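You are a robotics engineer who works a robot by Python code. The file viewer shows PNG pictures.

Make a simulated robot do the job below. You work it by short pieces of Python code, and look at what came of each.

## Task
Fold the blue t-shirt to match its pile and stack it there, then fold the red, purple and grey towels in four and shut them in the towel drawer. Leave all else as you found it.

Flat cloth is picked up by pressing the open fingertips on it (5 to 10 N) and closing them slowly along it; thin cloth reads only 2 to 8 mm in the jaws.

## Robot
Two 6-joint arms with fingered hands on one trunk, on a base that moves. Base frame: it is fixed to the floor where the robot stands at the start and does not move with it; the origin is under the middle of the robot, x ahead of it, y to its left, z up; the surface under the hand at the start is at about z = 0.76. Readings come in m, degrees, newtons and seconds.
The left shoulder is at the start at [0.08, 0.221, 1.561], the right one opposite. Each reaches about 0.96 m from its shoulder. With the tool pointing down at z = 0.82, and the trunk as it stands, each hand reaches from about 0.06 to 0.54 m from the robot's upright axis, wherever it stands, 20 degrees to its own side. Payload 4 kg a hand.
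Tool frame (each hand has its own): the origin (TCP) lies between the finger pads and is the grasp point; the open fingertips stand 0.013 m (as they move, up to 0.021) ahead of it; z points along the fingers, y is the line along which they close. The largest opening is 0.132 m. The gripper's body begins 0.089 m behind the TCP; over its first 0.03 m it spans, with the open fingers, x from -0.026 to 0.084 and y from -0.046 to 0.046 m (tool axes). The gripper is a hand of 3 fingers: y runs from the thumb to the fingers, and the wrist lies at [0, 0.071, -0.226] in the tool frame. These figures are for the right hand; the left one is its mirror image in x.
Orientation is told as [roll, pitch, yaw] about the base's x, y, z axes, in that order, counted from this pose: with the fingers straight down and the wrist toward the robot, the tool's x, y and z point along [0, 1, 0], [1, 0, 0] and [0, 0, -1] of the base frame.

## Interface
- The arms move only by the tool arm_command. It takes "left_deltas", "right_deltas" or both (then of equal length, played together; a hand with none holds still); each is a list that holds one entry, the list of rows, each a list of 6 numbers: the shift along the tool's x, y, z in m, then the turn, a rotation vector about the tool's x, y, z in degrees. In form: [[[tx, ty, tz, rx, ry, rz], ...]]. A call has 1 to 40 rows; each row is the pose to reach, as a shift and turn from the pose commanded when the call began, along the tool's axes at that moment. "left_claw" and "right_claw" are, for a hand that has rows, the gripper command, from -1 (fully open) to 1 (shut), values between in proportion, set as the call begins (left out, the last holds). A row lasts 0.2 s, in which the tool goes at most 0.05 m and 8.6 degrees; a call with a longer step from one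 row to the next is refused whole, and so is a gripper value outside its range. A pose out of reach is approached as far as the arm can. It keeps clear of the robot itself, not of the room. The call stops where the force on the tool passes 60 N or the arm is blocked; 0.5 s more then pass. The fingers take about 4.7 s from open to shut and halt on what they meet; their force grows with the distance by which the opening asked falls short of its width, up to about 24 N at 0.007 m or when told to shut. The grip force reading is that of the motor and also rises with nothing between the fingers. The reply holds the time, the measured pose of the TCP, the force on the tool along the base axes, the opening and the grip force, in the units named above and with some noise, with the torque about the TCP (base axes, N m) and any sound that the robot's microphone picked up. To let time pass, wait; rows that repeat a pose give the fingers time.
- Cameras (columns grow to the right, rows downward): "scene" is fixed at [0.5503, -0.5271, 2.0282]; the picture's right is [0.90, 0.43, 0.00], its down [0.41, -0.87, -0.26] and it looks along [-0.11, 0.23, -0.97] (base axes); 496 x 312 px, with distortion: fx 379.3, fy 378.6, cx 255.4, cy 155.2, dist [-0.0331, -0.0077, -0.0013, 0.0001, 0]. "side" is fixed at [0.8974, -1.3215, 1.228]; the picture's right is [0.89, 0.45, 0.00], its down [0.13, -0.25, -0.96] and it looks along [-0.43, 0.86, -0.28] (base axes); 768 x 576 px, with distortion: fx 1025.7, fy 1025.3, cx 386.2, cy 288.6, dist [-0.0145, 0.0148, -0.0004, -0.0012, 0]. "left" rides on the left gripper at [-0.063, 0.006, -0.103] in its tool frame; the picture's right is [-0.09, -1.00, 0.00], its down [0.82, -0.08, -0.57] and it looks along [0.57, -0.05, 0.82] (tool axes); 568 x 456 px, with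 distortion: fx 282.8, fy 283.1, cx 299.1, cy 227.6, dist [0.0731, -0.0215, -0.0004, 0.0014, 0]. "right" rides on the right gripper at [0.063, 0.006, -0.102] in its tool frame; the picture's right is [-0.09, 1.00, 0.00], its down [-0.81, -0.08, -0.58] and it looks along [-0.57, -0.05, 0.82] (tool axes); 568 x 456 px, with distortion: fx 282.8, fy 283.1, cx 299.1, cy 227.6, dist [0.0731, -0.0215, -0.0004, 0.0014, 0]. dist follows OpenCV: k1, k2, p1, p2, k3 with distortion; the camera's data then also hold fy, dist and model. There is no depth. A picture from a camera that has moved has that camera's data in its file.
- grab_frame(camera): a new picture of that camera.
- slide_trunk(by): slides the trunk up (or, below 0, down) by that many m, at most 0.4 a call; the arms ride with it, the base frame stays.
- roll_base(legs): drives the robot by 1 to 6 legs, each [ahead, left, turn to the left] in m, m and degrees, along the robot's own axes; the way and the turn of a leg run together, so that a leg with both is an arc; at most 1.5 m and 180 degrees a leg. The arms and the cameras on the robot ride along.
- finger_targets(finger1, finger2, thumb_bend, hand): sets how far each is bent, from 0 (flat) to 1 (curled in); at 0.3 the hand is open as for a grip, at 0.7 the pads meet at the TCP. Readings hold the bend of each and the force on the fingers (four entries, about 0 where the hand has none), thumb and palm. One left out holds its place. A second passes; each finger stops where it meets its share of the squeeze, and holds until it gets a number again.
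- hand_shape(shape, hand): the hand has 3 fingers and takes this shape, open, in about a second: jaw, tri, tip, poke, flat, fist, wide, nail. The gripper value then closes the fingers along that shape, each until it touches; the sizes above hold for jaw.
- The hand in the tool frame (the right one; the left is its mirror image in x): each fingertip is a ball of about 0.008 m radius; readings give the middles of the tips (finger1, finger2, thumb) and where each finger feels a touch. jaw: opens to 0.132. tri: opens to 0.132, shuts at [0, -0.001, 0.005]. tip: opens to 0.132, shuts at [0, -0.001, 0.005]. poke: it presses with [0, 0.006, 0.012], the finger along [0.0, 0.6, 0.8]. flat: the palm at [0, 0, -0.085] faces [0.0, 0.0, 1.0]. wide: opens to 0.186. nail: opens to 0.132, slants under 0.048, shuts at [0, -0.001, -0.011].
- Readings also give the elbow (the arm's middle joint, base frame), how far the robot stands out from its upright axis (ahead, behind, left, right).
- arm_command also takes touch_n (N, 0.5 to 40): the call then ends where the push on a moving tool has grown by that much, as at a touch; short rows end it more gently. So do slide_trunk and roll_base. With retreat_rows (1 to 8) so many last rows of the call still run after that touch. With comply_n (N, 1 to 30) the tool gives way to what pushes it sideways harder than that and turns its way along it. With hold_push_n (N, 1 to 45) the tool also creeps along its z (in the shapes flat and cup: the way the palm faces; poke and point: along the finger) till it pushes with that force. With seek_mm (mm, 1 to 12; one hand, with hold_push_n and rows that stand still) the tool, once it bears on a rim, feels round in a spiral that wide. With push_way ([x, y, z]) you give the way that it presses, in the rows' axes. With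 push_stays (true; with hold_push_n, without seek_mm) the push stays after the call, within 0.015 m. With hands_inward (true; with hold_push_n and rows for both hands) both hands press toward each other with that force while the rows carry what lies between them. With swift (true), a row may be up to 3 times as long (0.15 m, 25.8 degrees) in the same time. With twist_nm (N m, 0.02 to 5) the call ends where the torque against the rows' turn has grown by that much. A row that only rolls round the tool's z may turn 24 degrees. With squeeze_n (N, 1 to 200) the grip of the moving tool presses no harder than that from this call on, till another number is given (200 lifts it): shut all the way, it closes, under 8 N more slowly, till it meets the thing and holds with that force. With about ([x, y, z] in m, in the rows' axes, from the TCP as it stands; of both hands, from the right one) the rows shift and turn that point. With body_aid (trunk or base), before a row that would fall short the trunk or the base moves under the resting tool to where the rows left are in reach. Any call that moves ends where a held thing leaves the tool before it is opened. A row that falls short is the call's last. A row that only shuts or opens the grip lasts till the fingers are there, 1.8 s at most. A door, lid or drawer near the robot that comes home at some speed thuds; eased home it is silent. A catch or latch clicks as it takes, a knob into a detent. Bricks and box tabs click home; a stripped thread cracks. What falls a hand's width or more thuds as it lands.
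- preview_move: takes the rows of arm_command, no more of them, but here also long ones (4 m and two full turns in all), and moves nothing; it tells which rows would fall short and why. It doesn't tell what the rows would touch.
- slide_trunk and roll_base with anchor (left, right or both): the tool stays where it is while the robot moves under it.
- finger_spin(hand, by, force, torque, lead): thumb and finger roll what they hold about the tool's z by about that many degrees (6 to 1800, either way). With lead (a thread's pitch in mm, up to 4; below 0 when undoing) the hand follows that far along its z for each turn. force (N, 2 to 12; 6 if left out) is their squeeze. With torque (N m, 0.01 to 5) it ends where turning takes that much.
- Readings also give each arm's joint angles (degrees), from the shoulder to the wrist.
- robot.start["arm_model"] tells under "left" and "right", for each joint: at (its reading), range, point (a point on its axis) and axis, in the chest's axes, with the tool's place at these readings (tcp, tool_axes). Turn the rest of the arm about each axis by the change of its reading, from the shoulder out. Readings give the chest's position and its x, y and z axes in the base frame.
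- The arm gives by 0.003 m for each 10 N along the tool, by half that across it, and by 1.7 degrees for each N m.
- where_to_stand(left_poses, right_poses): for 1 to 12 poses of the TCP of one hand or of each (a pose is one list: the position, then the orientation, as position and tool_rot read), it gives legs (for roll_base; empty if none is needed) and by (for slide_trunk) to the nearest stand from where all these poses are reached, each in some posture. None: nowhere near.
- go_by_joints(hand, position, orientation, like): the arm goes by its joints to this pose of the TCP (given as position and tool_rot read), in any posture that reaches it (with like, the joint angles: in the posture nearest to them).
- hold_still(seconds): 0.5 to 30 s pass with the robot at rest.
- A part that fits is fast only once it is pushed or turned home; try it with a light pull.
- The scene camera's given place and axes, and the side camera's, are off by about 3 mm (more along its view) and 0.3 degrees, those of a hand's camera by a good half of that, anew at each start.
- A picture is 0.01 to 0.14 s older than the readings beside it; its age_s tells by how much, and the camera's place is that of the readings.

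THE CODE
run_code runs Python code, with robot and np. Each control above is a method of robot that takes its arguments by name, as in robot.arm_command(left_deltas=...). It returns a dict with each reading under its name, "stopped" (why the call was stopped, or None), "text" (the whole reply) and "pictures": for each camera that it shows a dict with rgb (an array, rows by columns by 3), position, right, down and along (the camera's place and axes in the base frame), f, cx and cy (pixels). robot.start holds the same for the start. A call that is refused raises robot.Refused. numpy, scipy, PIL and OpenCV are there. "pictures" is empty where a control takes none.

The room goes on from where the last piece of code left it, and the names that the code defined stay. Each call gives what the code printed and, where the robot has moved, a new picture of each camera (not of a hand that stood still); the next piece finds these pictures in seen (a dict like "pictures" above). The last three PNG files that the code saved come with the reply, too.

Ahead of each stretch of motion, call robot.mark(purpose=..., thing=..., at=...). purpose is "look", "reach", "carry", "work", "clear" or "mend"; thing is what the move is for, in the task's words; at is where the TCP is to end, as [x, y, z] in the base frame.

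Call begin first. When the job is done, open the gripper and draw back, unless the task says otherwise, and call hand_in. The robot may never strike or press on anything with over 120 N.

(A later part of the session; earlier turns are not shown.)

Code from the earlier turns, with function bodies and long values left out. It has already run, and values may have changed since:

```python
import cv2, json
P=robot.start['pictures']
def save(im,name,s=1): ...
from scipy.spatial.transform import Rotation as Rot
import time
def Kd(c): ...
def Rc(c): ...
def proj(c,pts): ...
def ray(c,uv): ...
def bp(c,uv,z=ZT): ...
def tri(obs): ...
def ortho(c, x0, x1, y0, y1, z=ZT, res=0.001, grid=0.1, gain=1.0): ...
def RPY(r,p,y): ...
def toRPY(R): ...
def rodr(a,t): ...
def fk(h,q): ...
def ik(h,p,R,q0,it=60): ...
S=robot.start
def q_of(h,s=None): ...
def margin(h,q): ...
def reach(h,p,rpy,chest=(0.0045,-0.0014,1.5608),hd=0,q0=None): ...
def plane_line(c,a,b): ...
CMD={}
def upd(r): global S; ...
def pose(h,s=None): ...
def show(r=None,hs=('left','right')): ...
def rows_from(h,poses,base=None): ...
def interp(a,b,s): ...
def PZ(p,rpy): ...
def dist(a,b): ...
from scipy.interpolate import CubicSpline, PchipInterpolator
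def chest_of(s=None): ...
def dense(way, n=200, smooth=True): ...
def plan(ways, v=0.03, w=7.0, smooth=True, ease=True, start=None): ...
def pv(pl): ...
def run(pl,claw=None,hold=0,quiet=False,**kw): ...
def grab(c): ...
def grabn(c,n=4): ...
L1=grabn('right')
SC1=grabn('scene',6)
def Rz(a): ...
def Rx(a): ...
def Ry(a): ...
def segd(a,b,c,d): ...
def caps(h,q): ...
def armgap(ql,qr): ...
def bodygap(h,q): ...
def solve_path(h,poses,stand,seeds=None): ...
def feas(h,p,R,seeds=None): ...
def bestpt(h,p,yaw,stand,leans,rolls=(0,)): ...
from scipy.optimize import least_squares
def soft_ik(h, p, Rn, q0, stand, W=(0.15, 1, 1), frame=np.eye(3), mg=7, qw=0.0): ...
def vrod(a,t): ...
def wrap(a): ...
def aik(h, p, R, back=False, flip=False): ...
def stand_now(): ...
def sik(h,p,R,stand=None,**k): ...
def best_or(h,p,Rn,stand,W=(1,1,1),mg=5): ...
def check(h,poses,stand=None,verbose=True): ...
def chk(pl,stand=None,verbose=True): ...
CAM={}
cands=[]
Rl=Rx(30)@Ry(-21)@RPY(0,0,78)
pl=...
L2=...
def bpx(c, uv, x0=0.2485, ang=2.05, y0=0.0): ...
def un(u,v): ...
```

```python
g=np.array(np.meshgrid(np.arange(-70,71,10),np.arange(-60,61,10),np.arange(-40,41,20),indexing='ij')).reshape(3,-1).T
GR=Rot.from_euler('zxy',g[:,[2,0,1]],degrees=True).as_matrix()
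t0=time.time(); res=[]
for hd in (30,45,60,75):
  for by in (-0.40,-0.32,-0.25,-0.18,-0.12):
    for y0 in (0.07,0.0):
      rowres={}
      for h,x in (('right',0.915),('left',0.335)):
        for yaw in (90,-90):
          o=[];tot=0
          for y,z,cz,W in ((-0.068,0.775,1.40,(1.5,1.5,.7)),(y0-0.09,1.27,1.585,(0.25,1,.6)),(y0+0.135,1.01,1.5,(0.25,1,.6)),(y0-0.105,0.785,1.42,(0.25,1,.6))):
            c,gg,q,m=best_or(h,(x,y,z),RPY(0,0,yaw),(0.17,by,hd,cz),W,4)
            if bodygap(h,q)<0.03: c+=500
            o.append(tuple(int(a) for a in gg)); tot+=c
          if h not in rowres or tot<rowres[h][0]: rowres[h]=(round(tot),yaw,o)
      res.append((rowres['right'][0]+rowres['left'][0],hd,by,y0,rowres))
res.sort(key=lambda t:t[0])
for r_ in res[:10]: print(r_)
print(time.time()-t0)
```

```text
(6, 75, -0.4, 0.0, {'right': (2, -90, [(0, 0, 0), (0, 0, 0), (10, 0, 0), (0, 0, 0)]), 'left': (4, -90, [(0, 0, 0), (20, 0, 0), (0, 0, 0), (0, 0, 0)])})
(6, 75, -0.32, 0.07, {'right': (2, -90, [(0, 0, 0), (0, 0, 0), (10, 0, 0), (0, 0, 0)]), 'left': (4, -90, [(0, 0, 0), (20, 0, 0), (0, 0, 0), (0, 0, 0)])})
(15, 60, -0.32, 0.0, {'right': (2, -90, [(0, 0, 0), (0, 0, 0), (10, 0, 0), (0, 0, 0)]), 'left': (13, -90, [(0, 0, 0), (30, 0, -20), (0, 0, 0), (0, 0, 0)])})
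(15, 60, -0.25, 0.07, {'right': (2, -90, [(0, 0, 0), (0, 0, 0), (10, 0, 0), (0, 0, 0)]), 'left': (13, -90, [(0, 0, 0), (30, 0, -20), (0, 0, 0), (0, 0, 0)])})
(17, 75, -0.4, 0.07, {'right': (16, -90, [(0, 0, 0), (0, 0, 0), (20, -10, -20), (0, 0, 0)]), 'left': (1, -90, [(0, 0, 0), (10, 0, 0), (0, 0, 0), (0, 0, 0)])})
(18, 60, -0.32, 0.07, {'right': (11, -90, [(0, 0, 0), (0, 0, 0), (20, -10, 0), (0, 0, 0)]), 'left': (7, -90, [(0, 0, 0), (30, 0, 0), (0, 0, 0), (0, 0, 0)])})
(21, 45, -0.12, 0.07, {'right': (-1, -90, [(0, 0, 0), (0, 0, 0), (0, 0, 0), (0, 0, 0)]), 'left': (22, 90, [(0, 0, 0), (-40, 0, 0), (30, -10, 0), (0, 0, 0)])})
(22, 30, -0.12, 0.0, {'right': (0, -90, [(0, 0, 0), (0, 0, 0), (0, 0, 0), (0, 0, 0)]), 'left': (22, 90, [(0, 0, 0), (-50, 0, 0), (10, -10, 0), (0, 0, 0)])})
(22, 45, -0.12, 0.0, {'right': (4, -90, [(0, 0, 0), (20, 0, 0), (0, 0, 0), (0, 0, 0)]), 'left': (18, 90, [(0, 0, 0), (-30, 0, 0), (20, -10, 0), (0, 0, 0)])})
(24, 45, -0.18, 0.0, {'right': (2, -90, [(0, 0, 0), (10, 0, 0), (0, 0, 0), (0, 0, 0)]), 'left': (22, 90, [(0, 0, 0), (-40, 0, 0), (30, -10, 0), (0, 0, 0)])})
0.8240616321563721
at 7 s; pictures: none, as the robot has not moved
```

```python
SA=2.0; SO=np.array([0.2868,0.060,0.0])
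def uv2(u,v,z): return SO+Rz(SA)@np.array([u,v,0])+np.array([0,0,z])
ST=(0.15,-0.27,68,1.41)
def to_now(ps,st,st_now=None):
    # pose that will be ps once the robot is at st, expressed for the present stand
    n=st_now or stand_now(); A=Rz(n[2]-st[2])
    return (A@(ps[0]-[st[0],st[1],st[3]])+[n[0],n[1],n[3]],A@ps[1])
Rp=RPY(0,0,-90+SA)
UG={'left':0.048,'right':0.625}
for h in UG:
    for v,z,cz,tl in ((-0.135,0.83,1.41,0),(-0.135,0.77,1.41,0),(-0.11,1.09,1.41,20),(-0.11,1.27,1.585,20),(0.135,1.01,1.585,10),(0.135,1.01,1.5,10),(0.135,1.01,1.41,10),(-0.105,0.785,1.41,25),(-0.105,0.785,1.5,25),(-0.105,0.785,1.41,0)):
        q,m=sik(h,uv2(UG[h],v,z),Rx(tl)@Rp,ST[:3]+(cz,)); print(h,v,z,cz,tl,m.round(0),q.round(0),round(bodygap(h,q[0]),2))
hov={h:to_now((uv2(UG[h],-0.135,0.85),Rp),ST) for h in UG}
for h in hov: print(h,hov[h][0],toRPY(hov[h][1]))
```

```text
left -0.135 0.83 1.41 0 [13.] [[ -72.   -2.  102.  -41. -102.  -92.]] 0.08
left -0.135 0.77 1.41 0 [21.] [[-72.  -2.  91. -40. -94. -85.]] 0.08
left -0.11 1.09 1.41 20 [-5.] [[ -80.   12.  125.  -77. -120. -129.]] 0.06
left -0.11 1.27 1.585 20 [-5.] [[ -80.   13.  125.  -77. -120. -130.]] 0.06
left 0.135 1.01 1.585 10 [41.] [[ -38.    5.   92.  -45.  -74. -114.]] 0.13
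left 0.135 1.01 1.5 10 [31.] [[ -38.    7.  104.  -43.  -84. -124.]] 0.14
left 0.135 1.01 1.41 10 [20.] [[ -38.   12.  114.  -43.  -95. -133.]] 0.15
left -0.105 0.785 1.41 25 [15.] [[ -81.    1.   83.  -63. -100.  -77.]] 0.05
left -0.105 0.785 1.5 25 [23.] [[-81.   6.  60. -61. -92. -61.]] 0.05
left -0.105 0.785 1.41 0 [22.] [[-68.  -2.  94. -40. -93. -90.]] 0.09
right -0.135 0.83 1.41 0 [36.] [[ 52.  30.  59.  39. -79. 100.]] 0.34
right -0.135 0.77 1.41 0 [20.] [[ 52.  33.  42.  42. -70.  91.]] 0.36
right -0.11 1.09 1.41 20 [16.] [[ 56.  34.  90.  59. -99. 123.]] 0.36
right -0.11 1.27 1.585 20 [16.] [[ 56.  34.  90.  60. -99. 124.]] 0.36
right 0.135 1.01 1.585 10 [-19.] [[ 32.  55.  12.  56. -49.  93.]] 0.44
right 0.135 1.01 1.5 10 [7.] [[ 32.  53.  29.  48. -58. 107.]] 0.44
right 0.135 1.01 1.41 10 [27.] [[ 32.  50.  49.  42. -71. 121.]] 0.43
right -0.105 0.785 1.41 25 [12.] [[ 57.  34.  34.  69. -73.  73.]] 0.36
right -0.105 0.785 1.5 25 [-24.] [[ 57.  39.  12.  75. -68.  56.]] 0.39
right -0.105 0.785 1.41 0 [21.] [[ 49.  34.  43.  41. -69.  95.]] 0.36
left [ 0.2565 -0.1031  1.0008] [   0.     0.  -155.9]
right [ 0.4921 -0.6298  1.0008] [   0.     0.  -155.9]
at 7 s; pictures: none, as the robot has not moved
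```

```python
def fkw(h,q,st=None):
    bx,by,hd,cz=st or stand_now(); p,R,_,_=fk(h,q); A=Rz(hd)
    return A@p+[bx,by,cz],A@R
def jway(h,targets,n=12,st=None,start=None):
    # joint-smooth way through target poses (or joint vectors); returns list of poses, exact at the ends
    a=start or CMD[h]; qs=[sik(h,a[0],a[1],st)[0][0]]
    for t in targets: qs.append(sik(h,t[0],t[1],st)[0][0] if isinstance(t,tuple) else np.array(t,float))
    qs=np.array(qs); k=np.r_[0,np.cumsum(np.sqrt(np.abs(np.diff(qs,axis=0)).max(1)+1e-6))]; k/=k[-1]
    f=PchipInterpolator(k,qs); out=[fkw(h,f(s),st) for s in np.linspace(0,1,n+1)[1:]]
    if isinstance(targets[-1],tuple): out[-1]=targets[-1]
    return out
def tips(h,ps,op=0.15):
    p,R=ps; return np.array([p+R@[0,s*op/2,0.013] for s in (-1,1)])
def desc(h,way):
    for ps in way: print('  ',ps[0].round(3),toRPY(ps[1]).round(0),'tipz',tips(h,ps)[:,2].min().round(3))
wr=jway('right',[[85,5,85,15,-75,-115],hov['right']],14); wl=jway('left',[hov['left']],14)
desc('right',wr); desc('left',wl)
pl=plan({'left':wl,'right':wr},v=0.04,w=8.2); print(len(pl['left']),chk(pl))
```

```text
[ 0.152 -0.545  0.822] [-17. -33.  72.] tipz 0.771
   [ 0.177 -0.578  0.869] [-20. -34.  67.] tipz 0.816
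   [ 0.206 -0.605  0.913] [-24. -37.  61.] tipz 0.858
   [ 0.237 -0.628  0.948] [-27. -41.  53.] tipz 0.89
   [ 0.268 -0.648  0.97 ] [-28. -47.  43.] tipz 0.908
   [ 0.299 -0.672  0.992] [-27. -54.  29.] tipz 0.925
   [ 0.329 -0.699  1.015] [-19. -61.   9.] tipz 0.944
   [ 0.357 -0.727  1.036] [  0. -66. -22.] tipz 0.962
   [ 0.381 -0.752  1.051] [ 26. -64. -62.] tipz 0.978
   [ 0.402 -0.768  1.055] [ 41. -53. -91.] tipz 0.989
   [ 0.422 -0.769  1.048] [  43.  -38. -109.] tipz 0.994
   [ 0.443 -0.749  1.031] [  36.  -22. -124.] tipz 0.993
   [ 0.466 -0.702  1.012] [  21.   -8. -138.] tipz 0.99
   [ 0.492 -0.63   1.001] [   0.    0. -156.] tipz 0.988
   [0.556 0.035 0.914] [ -2.  -3. -11.] tipz 0.896
   [0.545 0.003 0.912] [ -3.  -7. -23.] tipz 0.89
   [ 0.53  -0.027  0.911] [ -3.  -9. -34.] tipz 0.886
   [ 0.511 -0.054  0.913] [ -3. -12. -46.] tipz 0.884
   [ 0.488 -0.078  0.915] [ -3. -14. -57.] tipz 0.885
   [ 0.463 -0.098  0.919] [ -1. -15. -69.] tipz 0.888
   [ 0.435 -0.113  0.925] [ -0. -15. -81.] tipz 0.893
   [ 0.407 -0.124  0.931] [  1. -15. -93.] tipz 0.9
   [ 0.378 -0.131  0.939] [   2.  -13. -104.] tipz 0.909
   [ 0.35  -0.133  0.948] [   3.  -12. -115.] tipz 0.92
   [ 0.323 -0.131  0.959] [   3.   -9. -126.] tipz 0.934
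   [ 0.299 -0.124  0.971] [   3.   -6. -136.] tipz 0.95
   [ 0.277 -0.115  0.985] [   2.   -3. -146.] tipz 0.967
   [ 0.256 -0.103  1.001] [   0.    0. -156.] tipz 0.988
left margin 6.3 (row 0/33) jump 5.2 body 0.08 worst q [ -17.   38.   32.    9. -109.   13.] end [ -72.   -2.  105.  -41. -104.  -94.]
right margin 8.3 (row 0/33) jump 9.2 body 0.16 worst q [  92.    1.   65.   11.  -57. -164.] end [ 52.  29.  63.  39. -82. 102.]
  arm gap 0.103
33 True
at 7 s; pictures: none, as the robot has not moved
```

```python
def claw(op): return 1-2*op/0.132
def sync():
    for h in ('left','right'): CMD[h]=pose(h)
def leg_to(x,y,hd):
    b=S['robot x, y, heading']; th=(hd-b[2]+180)%360-180
    d=Rz(-b[2]-th/2)@np.array([x-b[0],y-b[1],0]); s=1 if abs(th)<1e-3 else np.radians(th/2)/np.sin(np.radians(th/2))
    return [float(d[0]*s),float(d[1]*s),float(th)]
def drive(legs,**k):
    r=upd(robot.roll_base(legs=legs,**k)); sync(); return r
def trunk_to(cz,**k):
    r=upd(robot.slide_trunk(by=float(cz-S['chest position'][2]),**k)); sync(); return r
robot.mark(purpose='reach',thing='blue t-shirt',at=list(map(float,uv2(UG['right'],-0.135,0.85))))
r=run(pl,claw={'left':claw(0.06),'right':claw(0.06)})
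print(r['left_fingertips'],r['right_fingertips'])
if not r['stopped']:
    lg=leg_to(*ST[:3]); print(lg)
    r=drive([lg]); show()
    if not r['stopped']:
        r=trunk_to(1.41); show()
```

```text
* left joints allow a turn about the tool's z of [80.0, -10.0]
  * right joints allow a turn about the tool's z of [60.0, -80.0]
t 14.5 stopped None base [0.0003, 0.0052, 0.1] chest [0.0025, -0.0028, 1.5608]
  left [0.2548, -0.1022, 1.0018] [0.0, 0.1, -155.8] F [0.7, -0.6, -0.8] open 0.0597 gf 0.0 ff [0.0, 0.0, 0.0, 0.1, 0.0, 0.0] q [-72.9, -2.0, 0.0, 105.5, -41.4, -104.7, -93.5]
  right [0.4907, -0.629, 1.0021] [0.1, 0.0, -156.0] F [0.4, -0.3, 0.2] open 0.0597 gf 0.1 ff [0.0, 0.0, 0.0, 0.0, 0.1, 0.0] q [51.6, 28.2, 0.0, 65.1, 38.8, -83.1, 103.0]
[[-0.012, 0.0379, 0.0054], [0.0113, 0.0378, 0.0058], [-0.0001, -0.0397, 0.0042]] [[0.0126, 0.0374, 0.0052], [-0.0123, 0.038, 0.0048], [0.0002, -0.0395, 0.0041]]
[-0.031888648620223135, -0.3308601377611207, 67.9]
t 17.9 stopped None base [0.1459, -0.2723, 67.9] chest [0.1514, -0.2744, 1.5608]
  left [0.3384, -0.0782, 1.0019] [0.0, 0.1, -88.0] F [0.1, 0.2, 0.4] open 0.0597 gf 0.0 ff [0.0, 0.0, 0.1, 0.0, 0.1, 0.0] q [-72.9, -2.1, 0.0, 105.6, -41.4, -104.7, -93.5]
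  right [0.9153, -0.0578, 1.0024] [0.2, 0.0, -88.2] F [0.0, 0.2, 0.0] open 0.0597 gf 0.1 ff [0.0, 0.1, 0.0, 0.1, 0.0, 0.1] q [51.5, 28.1, 0.0, 65.2, 38.8, -83.1, 103.1]
t 20.3 stopped None base [0.146, -0.2723, 67.9] chest [0.1521, -0.2744, 1.4102]
  left [0.339, -0.0789, 0.8519] [0.0, 0.1, -88.0] F [-0.4, 0.2, 0.2] open 0.0597 gf 0.1 ff [0.0, 0.1, 0.1, 0.0, 0.0, 0.0] q [-72.9, -2.0, 0.0, 105.7, -41.4, -104.8, -93.5]
  right [0.916, -0.0582, 0.8516] [0.1, 0.0, -88.2] F [0.0, 0.1, 0.4] open 0.0597 gf 0.2 ff [0.0, 0.0, 0.1, 0.0, 0.0, 0.0] q [51.6, 28.1, 0.0, 65.1, 38.8, -83.1, 103.1]
at 20 s; pictures: scene, right, left, side
```

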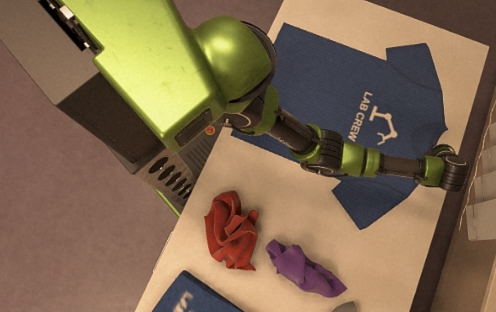

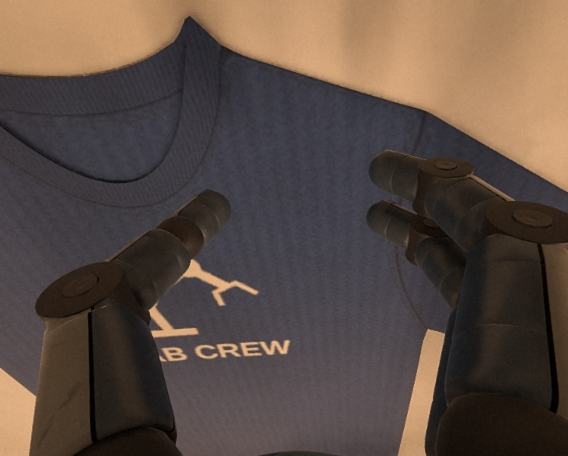

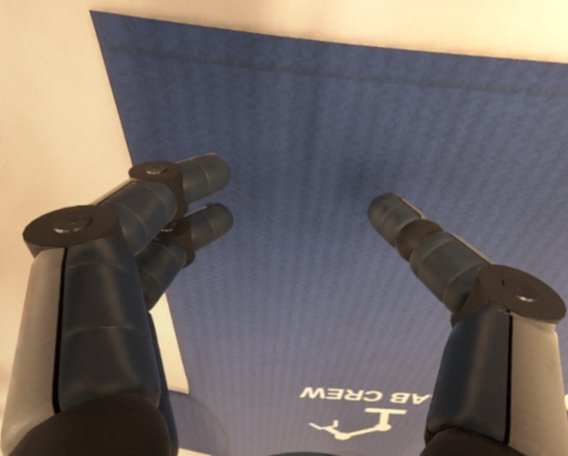

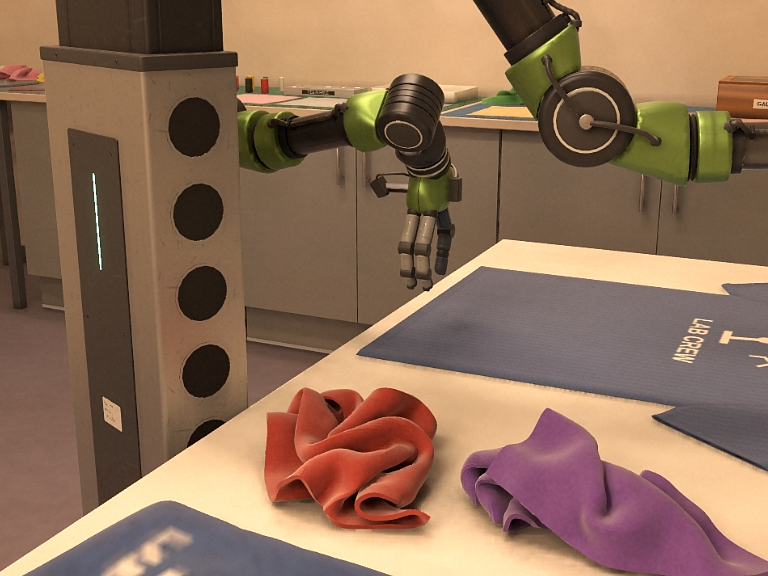

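```python
Rr_=grabn('right',3); Ll_=grabn('left',3); SC=grabn('scene',4)
print('neckR',bp(Rr_,(189,16),0.757),'shoulder',bp(Rr_,(426,111),0.757),'pit',bp(Rr_,(425,328),0.757))
print('hemR',bp(Ll_,(90,10),0.757),'side',bp(Ll_,(130,160),0.757),bp(Ll_,(186,385),0.757),'hem',bp(Ll_,(560,63),0.757))
print(tri([(Rr_,(189,16)),(P['scene'],(1307.5/3-.5,504.5/3-.5))]),tri([(Rr_,(425,328)),(Ll_,(188,393))]),tri([(Ll_,(90,10)),(P['side'],(357,354.5))]))
a=ortho(Rr_,0.6,1.05,-0.3,0.25,z=0.757,res=0.001,grid=0.05,gain=1.4); b=ortho(Ll_,0.25,0.7,-0.3,0.25,z=0.757,res=0.001,grid=0.05)
save(np.vstack([a,b]),'a.png')
```

```text
neckR [ 0.9851 -0.0016  0.757 ] shoulder [ 0.9284 -0.1404  0.757 ] pit [ 0.6995 -0.1828  0.757 ]
hemR [ 0.2877 -0.1981  0.757 ] side [ 0.3714 -0.1961  0.757 ] [ 0.6904 -0.1861  0.757 ] hem [0.2788 0.0668 0.757 ]
(array([ 0.9837, -0.004 ,  0.7735]), [0.002678861056120423, 0.0026788610561205312]) (array([ 0.7033, -0.1822,  0.7602]), [0.0012118423473327811, 0.0012118423473328067]) (array([ 0.2883, -0.1939,  0.7633]), [0.0011576787928585326, 0.0011576787928585762])
at 20 s; pictures: a.png
```

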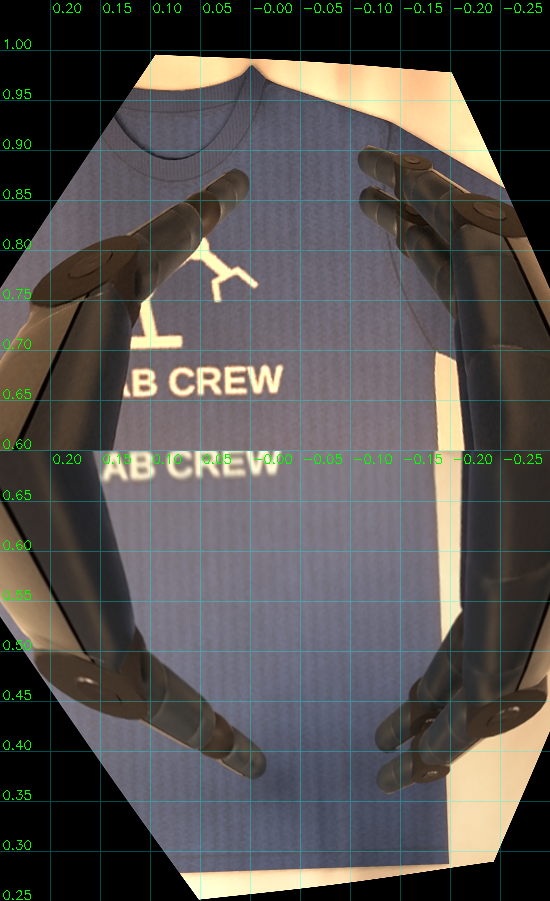

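```python
SA=1.85; SO=np.array([0.282,0.053,0.0]); UG={'left':0.05,'right':0.628}
Rp=RPY(0,0,-90+SA)
def still(hs,n): return {h:[CMD[h]]*n for h in hs}
robot.mark(purpose='reach',thing='blue t-shirt',at=list(map(float,uv2(UG['right'],-0.135,0.772))))
r=run(plan({h:[(uv2(UG[h],-0.135,0.785),Rp)] for h in UG},v=0.025))
r=run(plan({h:[(uv2(UG[h],-0.135,0.76),Rp)] for h in UG},v=0.003,ease=False),touch_n=4)
r=run(still(UG,4),hold_push_n=7)
print(r['text'])
```

```text
* left joints allow a turn about the tool's z of [80.0, -30.0]
  * right joints allow a turn about the tool's z of [60.0, -40.0]
t 21.7 stopped None base [0.146, -0.2723, 67.9] chest [0.1519, -0.2746, 1.4102]
  left [0.3364, -0.0798, 0.7841] [0.0, 0.1, -88.0] F [-0.1, -0.4, 0.4] open 0.0597 gf 0.1 ff [0.0, 0.0, 0.1, 0.2, 0.1, 0.0] q [-73.1, -2.7, 0.0, 95.0, -40.0, -96.4, -85.9]
  right [0.9141, -0.0621, 0.7847] [0.1, 0.0, -88.2] F [-0.3, 0.0, 0.9] open 0.0597 gf 0.0 ff [0.1, 0.0, 0.0, 0.0, 0.0, 0.0] q [51.9, 29.8, 0.0, 51.0, 40.5, -73.8, 94.7]
  * left joints allow a turn about the tool's z of [80.0, -30.0]
  * right joints allow a turn about the tool's z of [60.0, -30.0]
  * stopped in row 6 (left hand) the force on the tool changed by as much as was asked; the commanded pose now lies on the row's line, as far along as the tool got
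t 23.4 stopped stopped in row 6 (left hand): the force on the tool changed by as much as was asked; the commanded pose now lies on the row's line, as far along as the tool got base [0.146, -0.2723, 67.9] chest [0.152, -0.2745, 1.4101]
  left [0.337, -0.0797, 0.7759] [-0.1, 0.0, -88.0] F [-0.2, 0.4, 1.6] open 0.0597 gf 0.1 ff [0.1, 0.0, 0.0, 0.1, 0.1, 0.0] q [-73.0, -2.5, 0.0, 93.5, -39.9, -95.4, -85.1]
  right [0.915, -0.0613, 0.7755] [0.1, -0.1, -88.1] F [-0.7, 0.1, 1.8] open 0.0601 gf 0.0 ff [0.0, 0.0, 0.0, 0.0, 0.0, 0.0] q [51.8, 30.8, 0.0, 47.9, 40.8, -72.1, 93.4]
  * left joints allow a turn about the tool's z of [80.0, -30.0]
  * right joints allow a turn about the tool's z of [60.0, -30.0]
t 24.4 stopped None base [0.146, -0.2723, 67.9] chest [0.1508, -0.275, 1.4103]
  left [0.3366, -0.0799, 0.7753] [0.1, -0.2, -88.0] F [-0.2, 0.0, 6.3] open 0.0601 gf 0.1 ff [0.1, 0.0, 0.0, 0.0, 0.0, 0.0] q [-72.9, -2.5, 0.0, 93.4, -39.6, -95.1, -85.1]
  right [0.9148, -0.0617, 0.7753] [0.2, -0.3, -88.1] F [0.5, 0.4, 5.7] open 0.0597 gf 0.1 ff [0.1, 0.0, 0.1, 0.0, 0.1, 0.0] q [51.8, 31.0, 0.0, 47.4, 40.7, -71.8, 93.2]
clock: 24.4
left_position: [0.3366, -0.0799, 0.7753]
left_tool_rot: [0.1, -0.2, -88.0]
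left_force: [-0.2, 0.0, 6.3]
left_mean force: [0.34, 0.27, 4.82]
left_wrist_torque: [-0.24, -0.04, 0.0]
left_opening: 0.0601
left_grip_force: 0.1
left_shape: jaw
left_bend: [0.52, 0.52, 0.51]
left_finger forces: [0.1, 0.0, 0.0, 0.0, 0.0, 0.0]
left_fingertips: [[-0.012, 0.0379, 0.0054], [0.0113, 0.0378, 0.0058], [-0.0008, -0.0397, 0.004]]
left_joint angles: [-72.9, -2.5, 0.0, 93.4, -39.6, -95.1, -85.1]
left_elbow: [-0.004, -0.12, 1.034]
right_position: [0.9148, -0.0617, 0.7753]
right_tool_rot: [0.2, -0.3, -88.1]
right_force: [0.5, 0.4, 5.7]
right_mean force: [0.38, 0.74, 4.76]
right_wrist_torque: [-0.2, 0.05, 0.03]
right_opening: 0.0597
right_grip_force: 0.1
right_shape: jaw
right_bend: [0.52, 0.52, 0.52]
right_finger forces: [0.1, 0.0, 0.1, 0.0, 0.1, 0.0]
right_fingertips: [[0.0126, 0.0374, 0.0052], [-0.0123, 0.038, 0.0048], [0.0002, -0.0395, 0.0041]]
right_joint angles: [51.8, 31.0, 0.0, 47.4, 40.7, -71.8, 93.2]
right_elbow: [0.6, -0.222, 1.108]
left joints allow a turn about the tool's z of: [80.0, -30.0]
right joints allow a turn about the tool's z of: [60.0, -30.0]
trunk travel left (down, up): [-0.663, 0.177]
robot x, y, heading: [0.146, -0.2723, 67.9]
stands out: [0.56, 0.29, 0.31, 0.72]
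chest position: [0.1508, -0.275, 1.4103]
chest axes: [[0.3771, 0.9262, -0.0009], [-0.9262, 0.3771, 0.001], [0.0013, 0.0004, 1.0]]
at 24 s; pictures: scene, right, left, side
```

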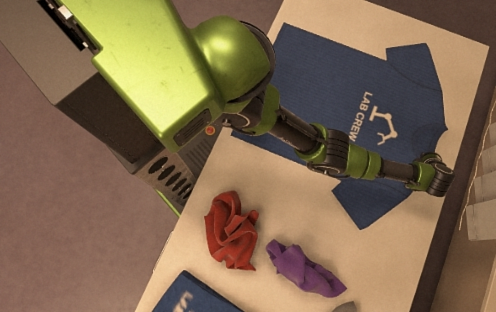

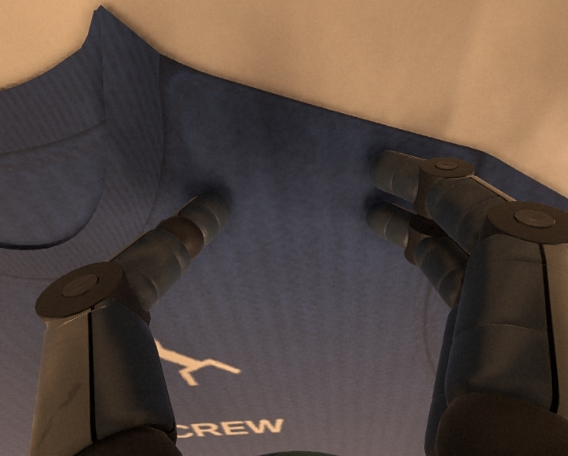

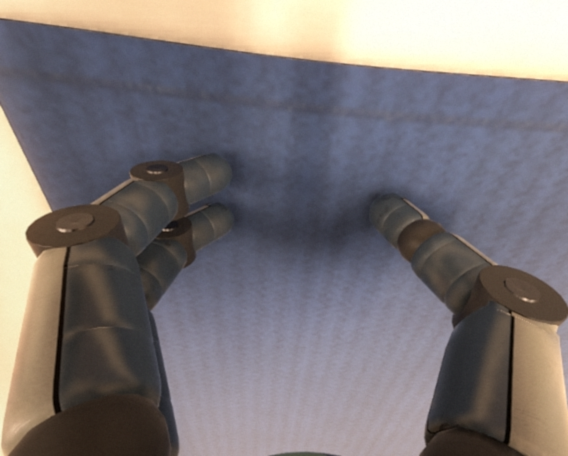

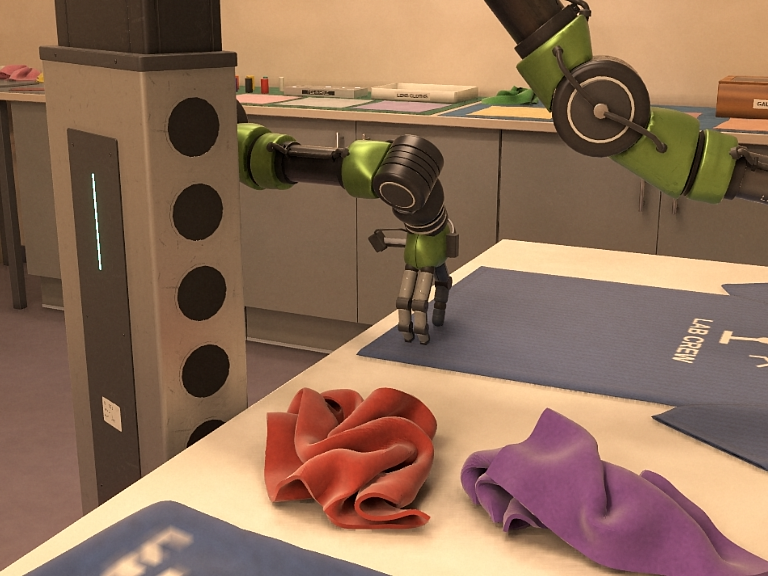

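```python
TL=Rx(-1.2)
pl={h:[(CMD[h][0],Rp@TL)]*3 for h in UG}
r=run(pl,hold_push_n=7,quiet=True); print([ (r[h+'_force'],r[h+'_wrist_torque']) for h in UG])
r=run(still(UG,14),claw={'left':1,'right':1},hold_push_n=7)
print([ (r[h+'_fingertips'],r[h+'_wrist_torque']) for h in UG])
```

```text
* left joints allow a turn about the tool's z of [80.0, -30.0]
  * right joints allow a turn about the tool's z of [60.0, -30.0]
[([-0.7, 0.7, 7.2], [0.09, 0.01, 0.07]), ([1.8, 0.7, 7.4], [-0.14, 0.11, 0.05])]
  * left joints allow a turn about the tool's z of [80.0, -30.0]
  * right joints allow a turn about the tool's z of [60.0, -30.0]
t 31.3 stopped None base [0.146, -0.2723, 67.9] chest [0.1507, -0.2753, 1.4102]
  left [0.337, -0.0802, 0.7752] [0.0, -1.0, -88.5] F [1.3, -0.3, 6.4] open 0.0 gf 23.6 ff [0.0, 0.0, 0.0, 0.1, 0.0, 0.0] q [-72.4, -2.5, 0.0, 93.6, -38.9, -94.6, -85.9]
  right [0.9141, -0.0616, 0.775] [-0.2, -0.9, -88.2] F [-0.7, -0.3, 6.3] open 0.002 gf 24.1 ff [0.0, 0.1, 0.0, 0.0, 0.1, 0.0] q [51.5, 31.4, 0.0, 46.8, 40.0, -71.8, 93.8]
[([[-0.0114, 0.0038, 0.0049], [0.0121, 0.0049, 0.0051], [-0.0005, -0.011, 0.0025]], [-0.04, -0.04, -0.01]), ([[0.0118, 0.0087, 0.0043], [-0.012, 0.0086, 0.0049], [0.0001, -0.0083, 0.0044]], [-0.06, 0.15, 0.02])]
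at 31 s; pictures: scene, right, left, side
```

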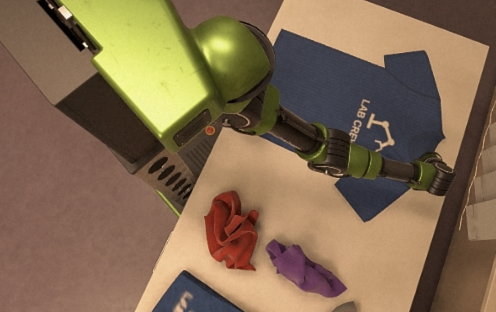

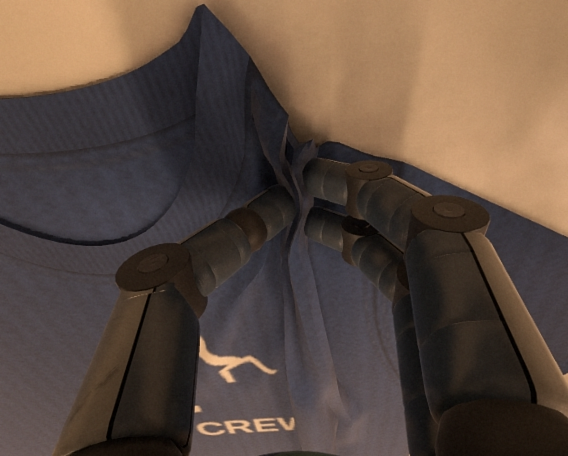

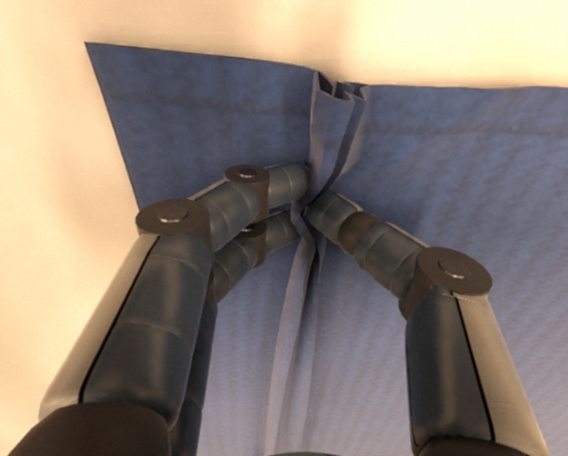

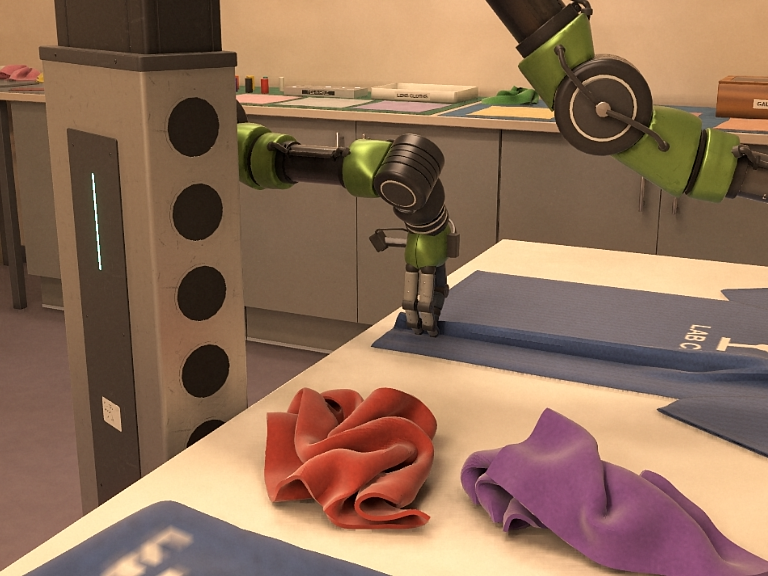

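```python
def crop(c,u0,v0,u1,v1,s,gain=1.0):
    im=np.clip(c['rgb'][v0:v1,u0:u1].astype(float)*gain,0,255).astype(np.uint8)
    return cv2.resize(im,None,fx=s,fy=s,interpolation=cv2.INTER_CUBIC)
Ll_=grabn('left',3); Rr_=grabn('right',3); SD=grabn('side',3)
save(np.hstack([crop(Ll_,270,50,400,250,4,1.4),crop(Rr_,230,60,360,260,4,2.2)]),'a.png')
# orientation planner: smooth, joint margins kept
from scipy.optimize import minimize
def orient_path(h,pts,Rn,stands,tilt,W=(0.3,1,0.7),mg=7,fix0=None):
    n=len(pts)
    def Rs(x): return Rot.from_euler('zxy',x.reshape(n,3)[:,[2,0,1]],degrees=True).as_matrix()@Rn
    def ev(x):
        R=Rs(x); A=np.array([Rz(s[2]) for s in stands]); c=np.array([[s[0],s[1],s[3]] for s in stands])
        return aik(h,np.einsum('nij,ni->nj',A,pts-c),A.transpose(0,2,1)@R)
    x0=np.zeros((n,3)); x0[:,0]=tilt
    def res(x):
        q,m=ev(x); X=x.reshape(n,3)
        return np.r_[((X-x0)*W).ravel(),10*np.maximum(0,mg-m),2.0*np.diff(X-x0,axis=0).ravel(),(X[0]-x0[0])*20]
    r=least_squares(res,x0.ravel(),max_nfev=60); q,m=ev(r.x)
    return Rs(r.x),r.x.reshape(n,3),q,m
st=stand_now(); 
key=[(-0.135,0.776,1.41,0),(-0.115,0.85,1.41,3),(-0.085,0.95,1.41,8),(-0.06,1.05,1.41,12),(-0.06,1.11,1.41,14),(-0.06,1.285,1.585,14)]
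for h in UG:
    R_,X,q,m=orient_path(h,np.array([uv2(UG[h],v,z) for v,z,cz,t in key]),Rp@TL,[st[:3]+(k[2],) for k in key],[k[3] for k in key])
    print(h,X.round(0).tolist(),m.round(0),q[-1].round(0),[round(bodygap(h,x),2) for x in q])
```

```text
left [[0.0, -0.0, -0.0], [7.0, -1.0, -2.0], [16.0, -1.0, -4.0], [24.0, -3.0, -6.0], [29.0, -3.0, -8.0], [30.0, -3.0, -8.0]] [21. 14.  8.  7.  7.  7.] [ -77.    8.  130.  -78. -108. -135.] [np.float64(0.08), np.float64(0.08), np.float64(0.08), np.float64(0.08), np.float64(0.07), np.float64(0.07)]
right [[0.0, 0.0, 0.0], [3.0, 0.0, 0.0], [8.0, 0.0, 0.0], [12.0, 0.0, 0.0], [14.0, 0.0, 0.0], [14.0, 0.0, 0.0]] [24. 34. 26. 19. 15. 15.] [  49.   39.   88.   50. -100.  128.] [np.float64(0.35), np.float64(0.34), np.float64(0.34), np.float64(0.37), np.float64(0.39), np.float64(0.39)]
at 31 s; pictures: a.png
```

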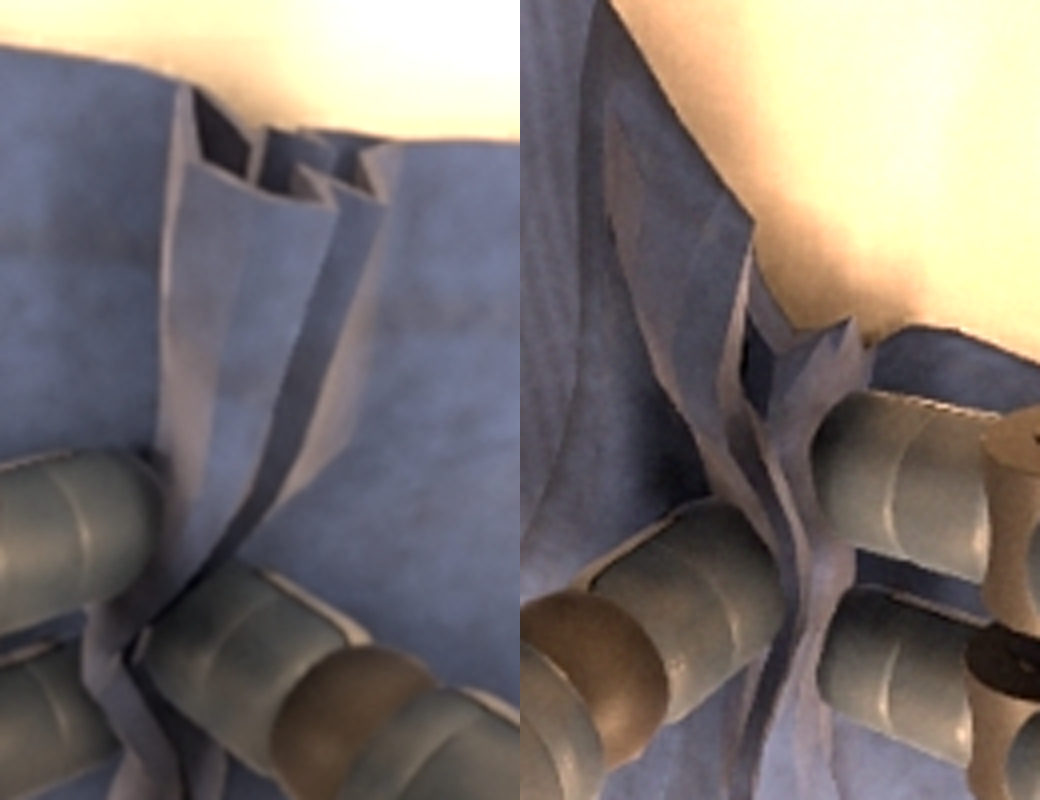

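```python
def run(pl,claw=None,hold=0,quiet=False,**kw):
    pl={h:list(p)+[p[-1]]*hold for h,p in pl.items()}
    n=len(next(iter(pl.values()))); k=int(np.ceil(n/40)); cuts=np.linspace(0,n,k+1).round().astype(int)
    for a,b in zip(cuts[:-1],cuts[1:]):
        args={h+'_deltas':[rows_from(h,pl[h][a:b])] for h in pl}
        if claw and a==0:
            for h,c in claw.items(): args[h+'_claw']=float(c)
        r=upd(robot.arm_command(**args,**kw))
        odd=r['stopped'] or 'hold_push_n' in kw or 'comply_n' in kw
        for h in pl:
            d=dist(pose(h),pl[h][b-1])
            if odd or d[0]>0.012 or d[1]>4:
                if not odd: print('!! off target',h,d)
                CMD[h]=pose(h)
                if odd:
                    Fz=np.array(r[h+'_force']); 
                    if Fz[2]>3: CMD[h]=(CMD[h][0]-np.array([0,0,0.0003*Fz[2]]),CMD[h][1])
            else: CMD[h]=pl[h][b-1]
        for k_ in r:
            if k_ not in robot.start and not any(s in k_ for s in ('mean','allow a turn','stopped in')): print('  *',k_,r[k_])
        if r['stopped']: break
    if not quiet: show(r,list(pl))
    return r
def show(r=None,hs=('left','right')):
    r=r or S
    print('t',r['clock'],'stopped',(r['stopped'] or '')[:90],'base',r['robot x, y, heading'],'cz',r['chest position'][2])
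    for h in hs:
        print(' ',h,r[h+'_position'],r[h+'_tool_rot'],'F',r[h+'_force'],'T',r[h+'_wrist_torque'],'open',r[h+'_opening'],'gf',r[h+'_grip_force'],'q',np.round(q_of(h,r)).astype(int).tolist())
for h in UG: CMD[h]=(CMD[h][0]-[0,0,0.0019],CMD[h][1])
def EU(a,b,c): return Rot.from_euler('zxy',[c,a,b],degrees=True).as_matrix()
robot.mark(purpose='work',thing='blue t-shirt',at=list(map(float,uv2(UG['right'],-0.06,1.285))))
pl=plan({'left':[(uv2(0.05,-0.133,0.80),Rp@TL),(uv2(0.049,-0.105,0.89),EU(11,-1,-3)@Rp@TL)],
         'right':[(uv2(0.628,-0.133,0.80),Rp@TL),(uv2(0.629,-0.105,0.89),EU(5,0,0)@Rp@TL)]},v=0.015)
if chk(pl): r=run(pl,hold=1)
```

```text
left margin 10.8 (row 9/10) jump 2.5 body 0.08 worst q [ -74.   -3.  110.  -52. -104. -100.] end [ -74.   -3.  110.  -52. -104. -100.]
right margin 24.5 (row 0/10) jump 4.1 body 0.34 worst q [ 51.  32.  47.  40. -72.  94.] end [ 50.  29.  68.  42. -85. 107.]
  arm gap 0.114
t 34.1 stopped  base [0.146, -0.2723, 67.9] cz 1.4102
  left [0.3339, -0.0502, 0.8892] [0.6, 9.7, -90.8] F [1.3, -0.2, -1.0] T [0.08, 0.03, 0.03] open 0.0 gf 24.0 q [-74, -3, 110, -52, -105, -99]
  right [0.9136, -0.0316, 0.8891] [0.2, 3.6, -88.2] F [-0.8, 0.0, -1.0] T [0.02, 0.02, -0.01] open 0.002 gf 23.6 q [50, 28, 70, 42, -85, 107]
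at 34 s; pictures: scene, right, left, side
```

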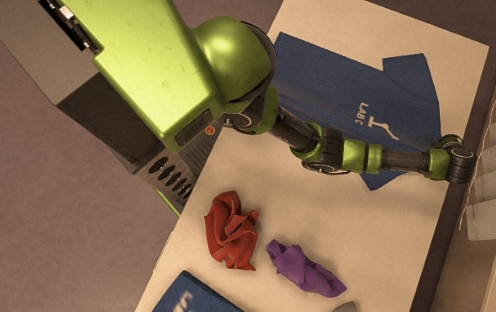

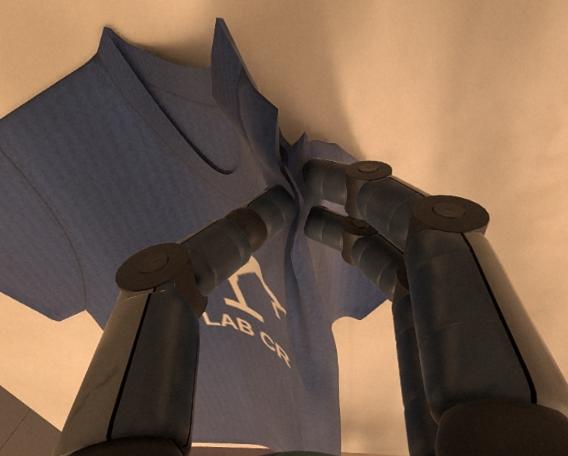

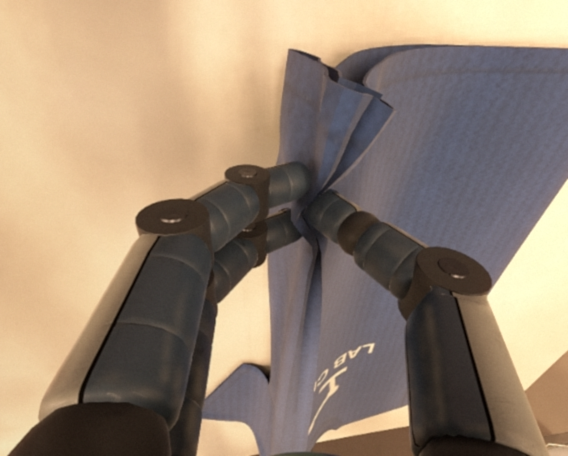

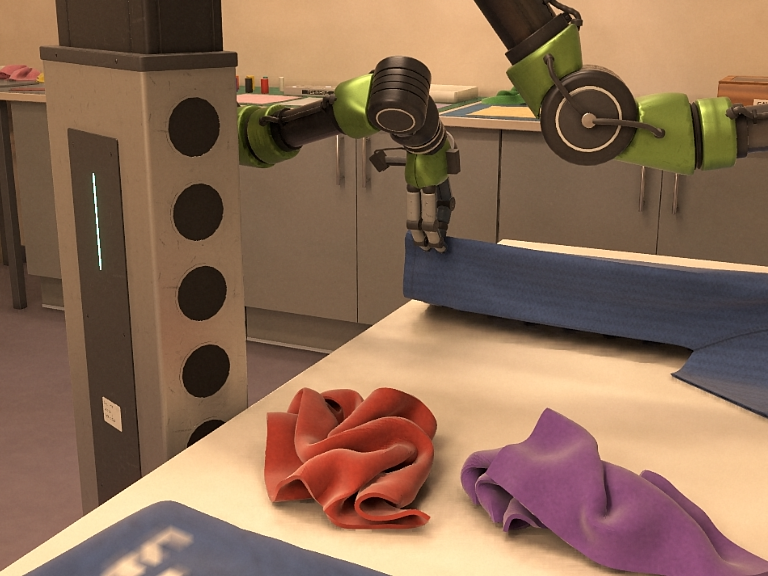

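```python
pl=plan({'left':[(uv2(0.049,-0.06,1.0),EU(21,-2,-5)@Rp@TL),(uv2(0.049,-0.05,1.11),EU(29,-3,-8)@Rp@TL)],
         'right':[(uv2(0.629,-0.06,1.0),EU(10,0,0)@Rp@TL),(uv2(0.629,-0.05,1.11),EU(15,0,0)@Rp@TL)]},v=0.022)
if chk(pl):
    r=run(pl)
    if not r['stopped']:
        r=trunk_to(1.583); show()
```

```text
left margin 7.4 (row 9/12) jump 3.6 body 0.07 worst q [ -74.    6.  129.  -73. -108. -131.] end [ -75.    8.  131.  -76. -107. -136.]
right margin 16.6 (row 11/12) jump 2.1 body 0.34 worst q [ 48.  39.  87.  51. -98. 128.] end [ 48.  39.  87.  51. -98. 128.]
  arm gap 0.043
t 37.5 stopped  base [0.146, -0.2723, 67.9] cz 1.4102
  left [0.332, 0.0051, 1.1093] [-0.2, 27.9, -95.2] F [1.9, -0.2, -1.6] T [0.1, 0.07, 0.07] open 0.0 gf 23.8 q [-75, 8, 131, -77, -108, -136]
  right [0.9116, 0.023, 1.1087] [0.4, 13.9, -88.2] F [-1.4, 0.9, -1.1] T [-0.11, -0.05, -0.04] open 0.002 gf 24.3 q [49, 38, 89, 51, -99, 129]
t 40.1 stopped  base [0.146, -0.2723, 67.9] cz 1.5829
  left [0.3319, 0.0054, 1.2806] [-0.3, 27.9, -95.3] F [2.1, 0.0, -1.5] T [0.07, 0.1, 0.07] open 0.0 gf 24.0 q [-75, 8, 131, -77, -108, -136]
  right [0.9116, 0.0232, 1.2811] [0.4, 13.9, -88.2] F [-1.4, 0.7, -1.6] T [-0.05, -0.05, -0.03] open 0.002 gf 24.0 q [49, 38, 89, 51, -99, 129]
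at 40 s; pictures: scene, right, left, side
```

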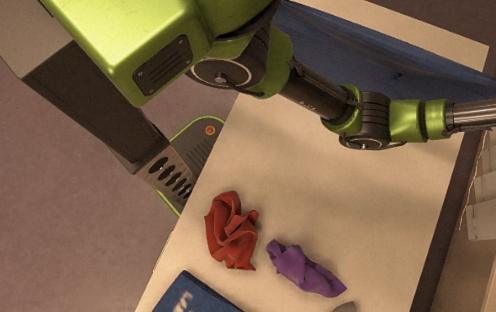

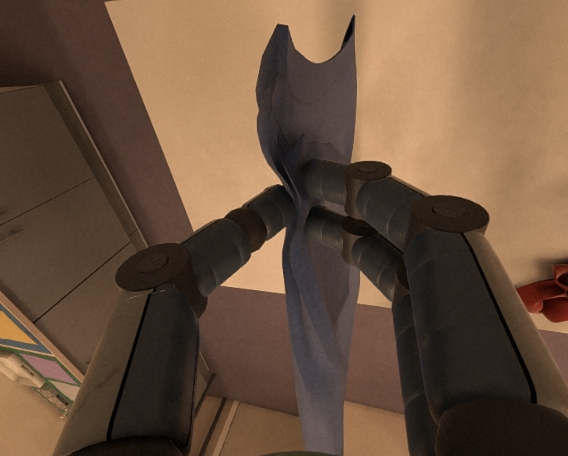

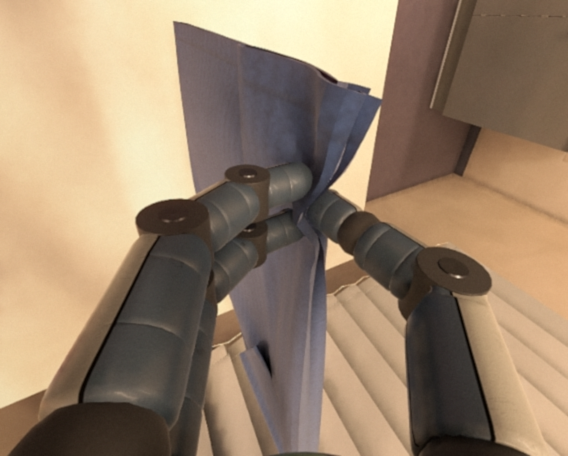

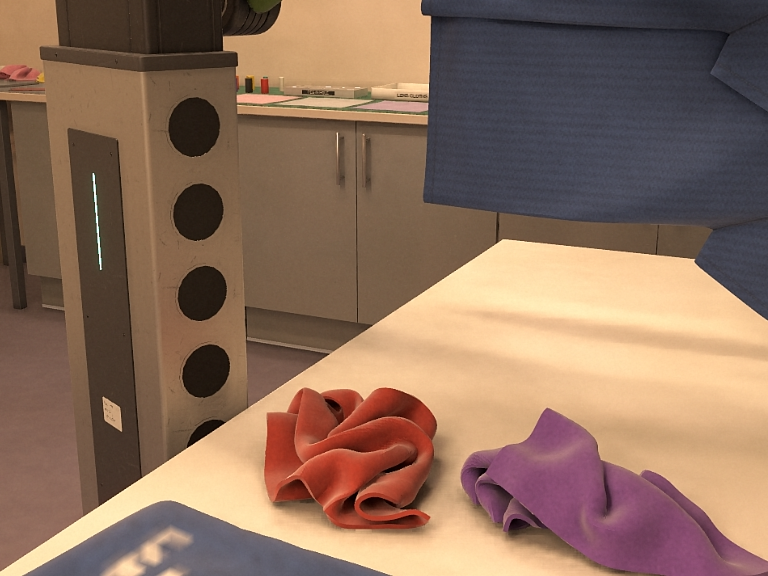

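```python
def inv_uv(p): q=Rz(-SA)@(np.asarray(p)-SO); return q
def bpv(c,uv,v0):
    n=Rz(SA)@np.array([0,1.,0]); r_=ray(c,uv)[0]; p=np.array(c['position']); return inv_uv(p+r_*((uv2(0,v0,0)-p)@n)/(r_@n))
SD=grabn('side',3)
for n_,uv in dict(hemL=(424,202),mid=(570,219),pitL=(713,228),cuff=(696,260),hemR=(422,14),pitR=(729,34)).items(): print(n_,bpv(SD,uv,-0.05))
key=[(-0.05,1.281,1.583,None),(0.02,1.22,1.583,18),(0.08,1.16,1.583,18),(0.13,1.11,1.583,18),(0.13,1.11,1.5,18),(0.13,1.11,1.42,18),(0.20,1.04,1.42,18),(0.13,0.96,1.42,18),(0.05,0.88,1.42,18),(-0.045,0.785,1.42,18)]
for h in UG:
    R_,X,q,m=orient_path(h,np.array([uv2(UG[h],v,z) for v,z,cz,t in key]),Rp@TL,[st[:3]+(k[2],) for k in key],[k[3] or {'left':29,'right':15}[h] for k in key])
    print(h,X.round(0).tolist(),m.round(0),q[6].round(0),q[-1].round(0),[float(round(bodygap(h,x),2)) for x in q])
```

```text
hemL [ 0.0115 -0.05    0.9336]
mid [ 0.2267 -0.05    0.9284]
pitL [ 0.4145 -0.05    0.9339]
cuff [ 0.3968 -0.05    0.8894]
hemR [ 0.0057 -0.05    1.1958]
pitR [ 0.4127 -0.05    1.1765]
left [[29.0, -0.0, -0.0], [18.0, -0.0, -0.0], [18.0, -0.0, -0.0], [18.0, -0.0, -0.0], [18.0, -0.0, -0.0], [18.0, -0.0, -0.0], [18.0, -0.0, -0.0], [18.0, -0.0, -0.0], [18.0, -0.0, -0.0], [18.0, -0.0, -0.0]] [ 4. 10. 22. 32. 23. 14. 28. 30. 29. 26.] [ -33.   14.  111.  -45.  -87. -136.] [-68.  -2.  88. -57. -89. -85.] [0.07, 0.11, 0.12, 0.13, 0.14, 0.15, 0.17, 0.13, 0.12, 0.09]
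right [[15.0, -0.0, -0.0], [18.0, -0.0, -0.0], [18.0, -0.0, -0.0], [18.0, -0.0, -0.0], [18.0, -0.0, -0.0], [18.0, -0.0, -0.0], [18.0, -0.0, -0.0], [18.0, -0.0, -0.0], [18.0, -0.0, -0.0], [18.0, -0.0, -0.0]] [17. 30. 41. 22. 36. 36. 17. 24. 24.  7.] [ 29.  56.  39.  48. -63. 117.] [ 49.  38.  29.  63. -63.  78.] [0.39, 0.38, 0.39, 0.41, 0.41, 0.42, 0.44, 0.41, 0.38, 0.38]
at 41 s; pictures: none, as the robot has not moved
```

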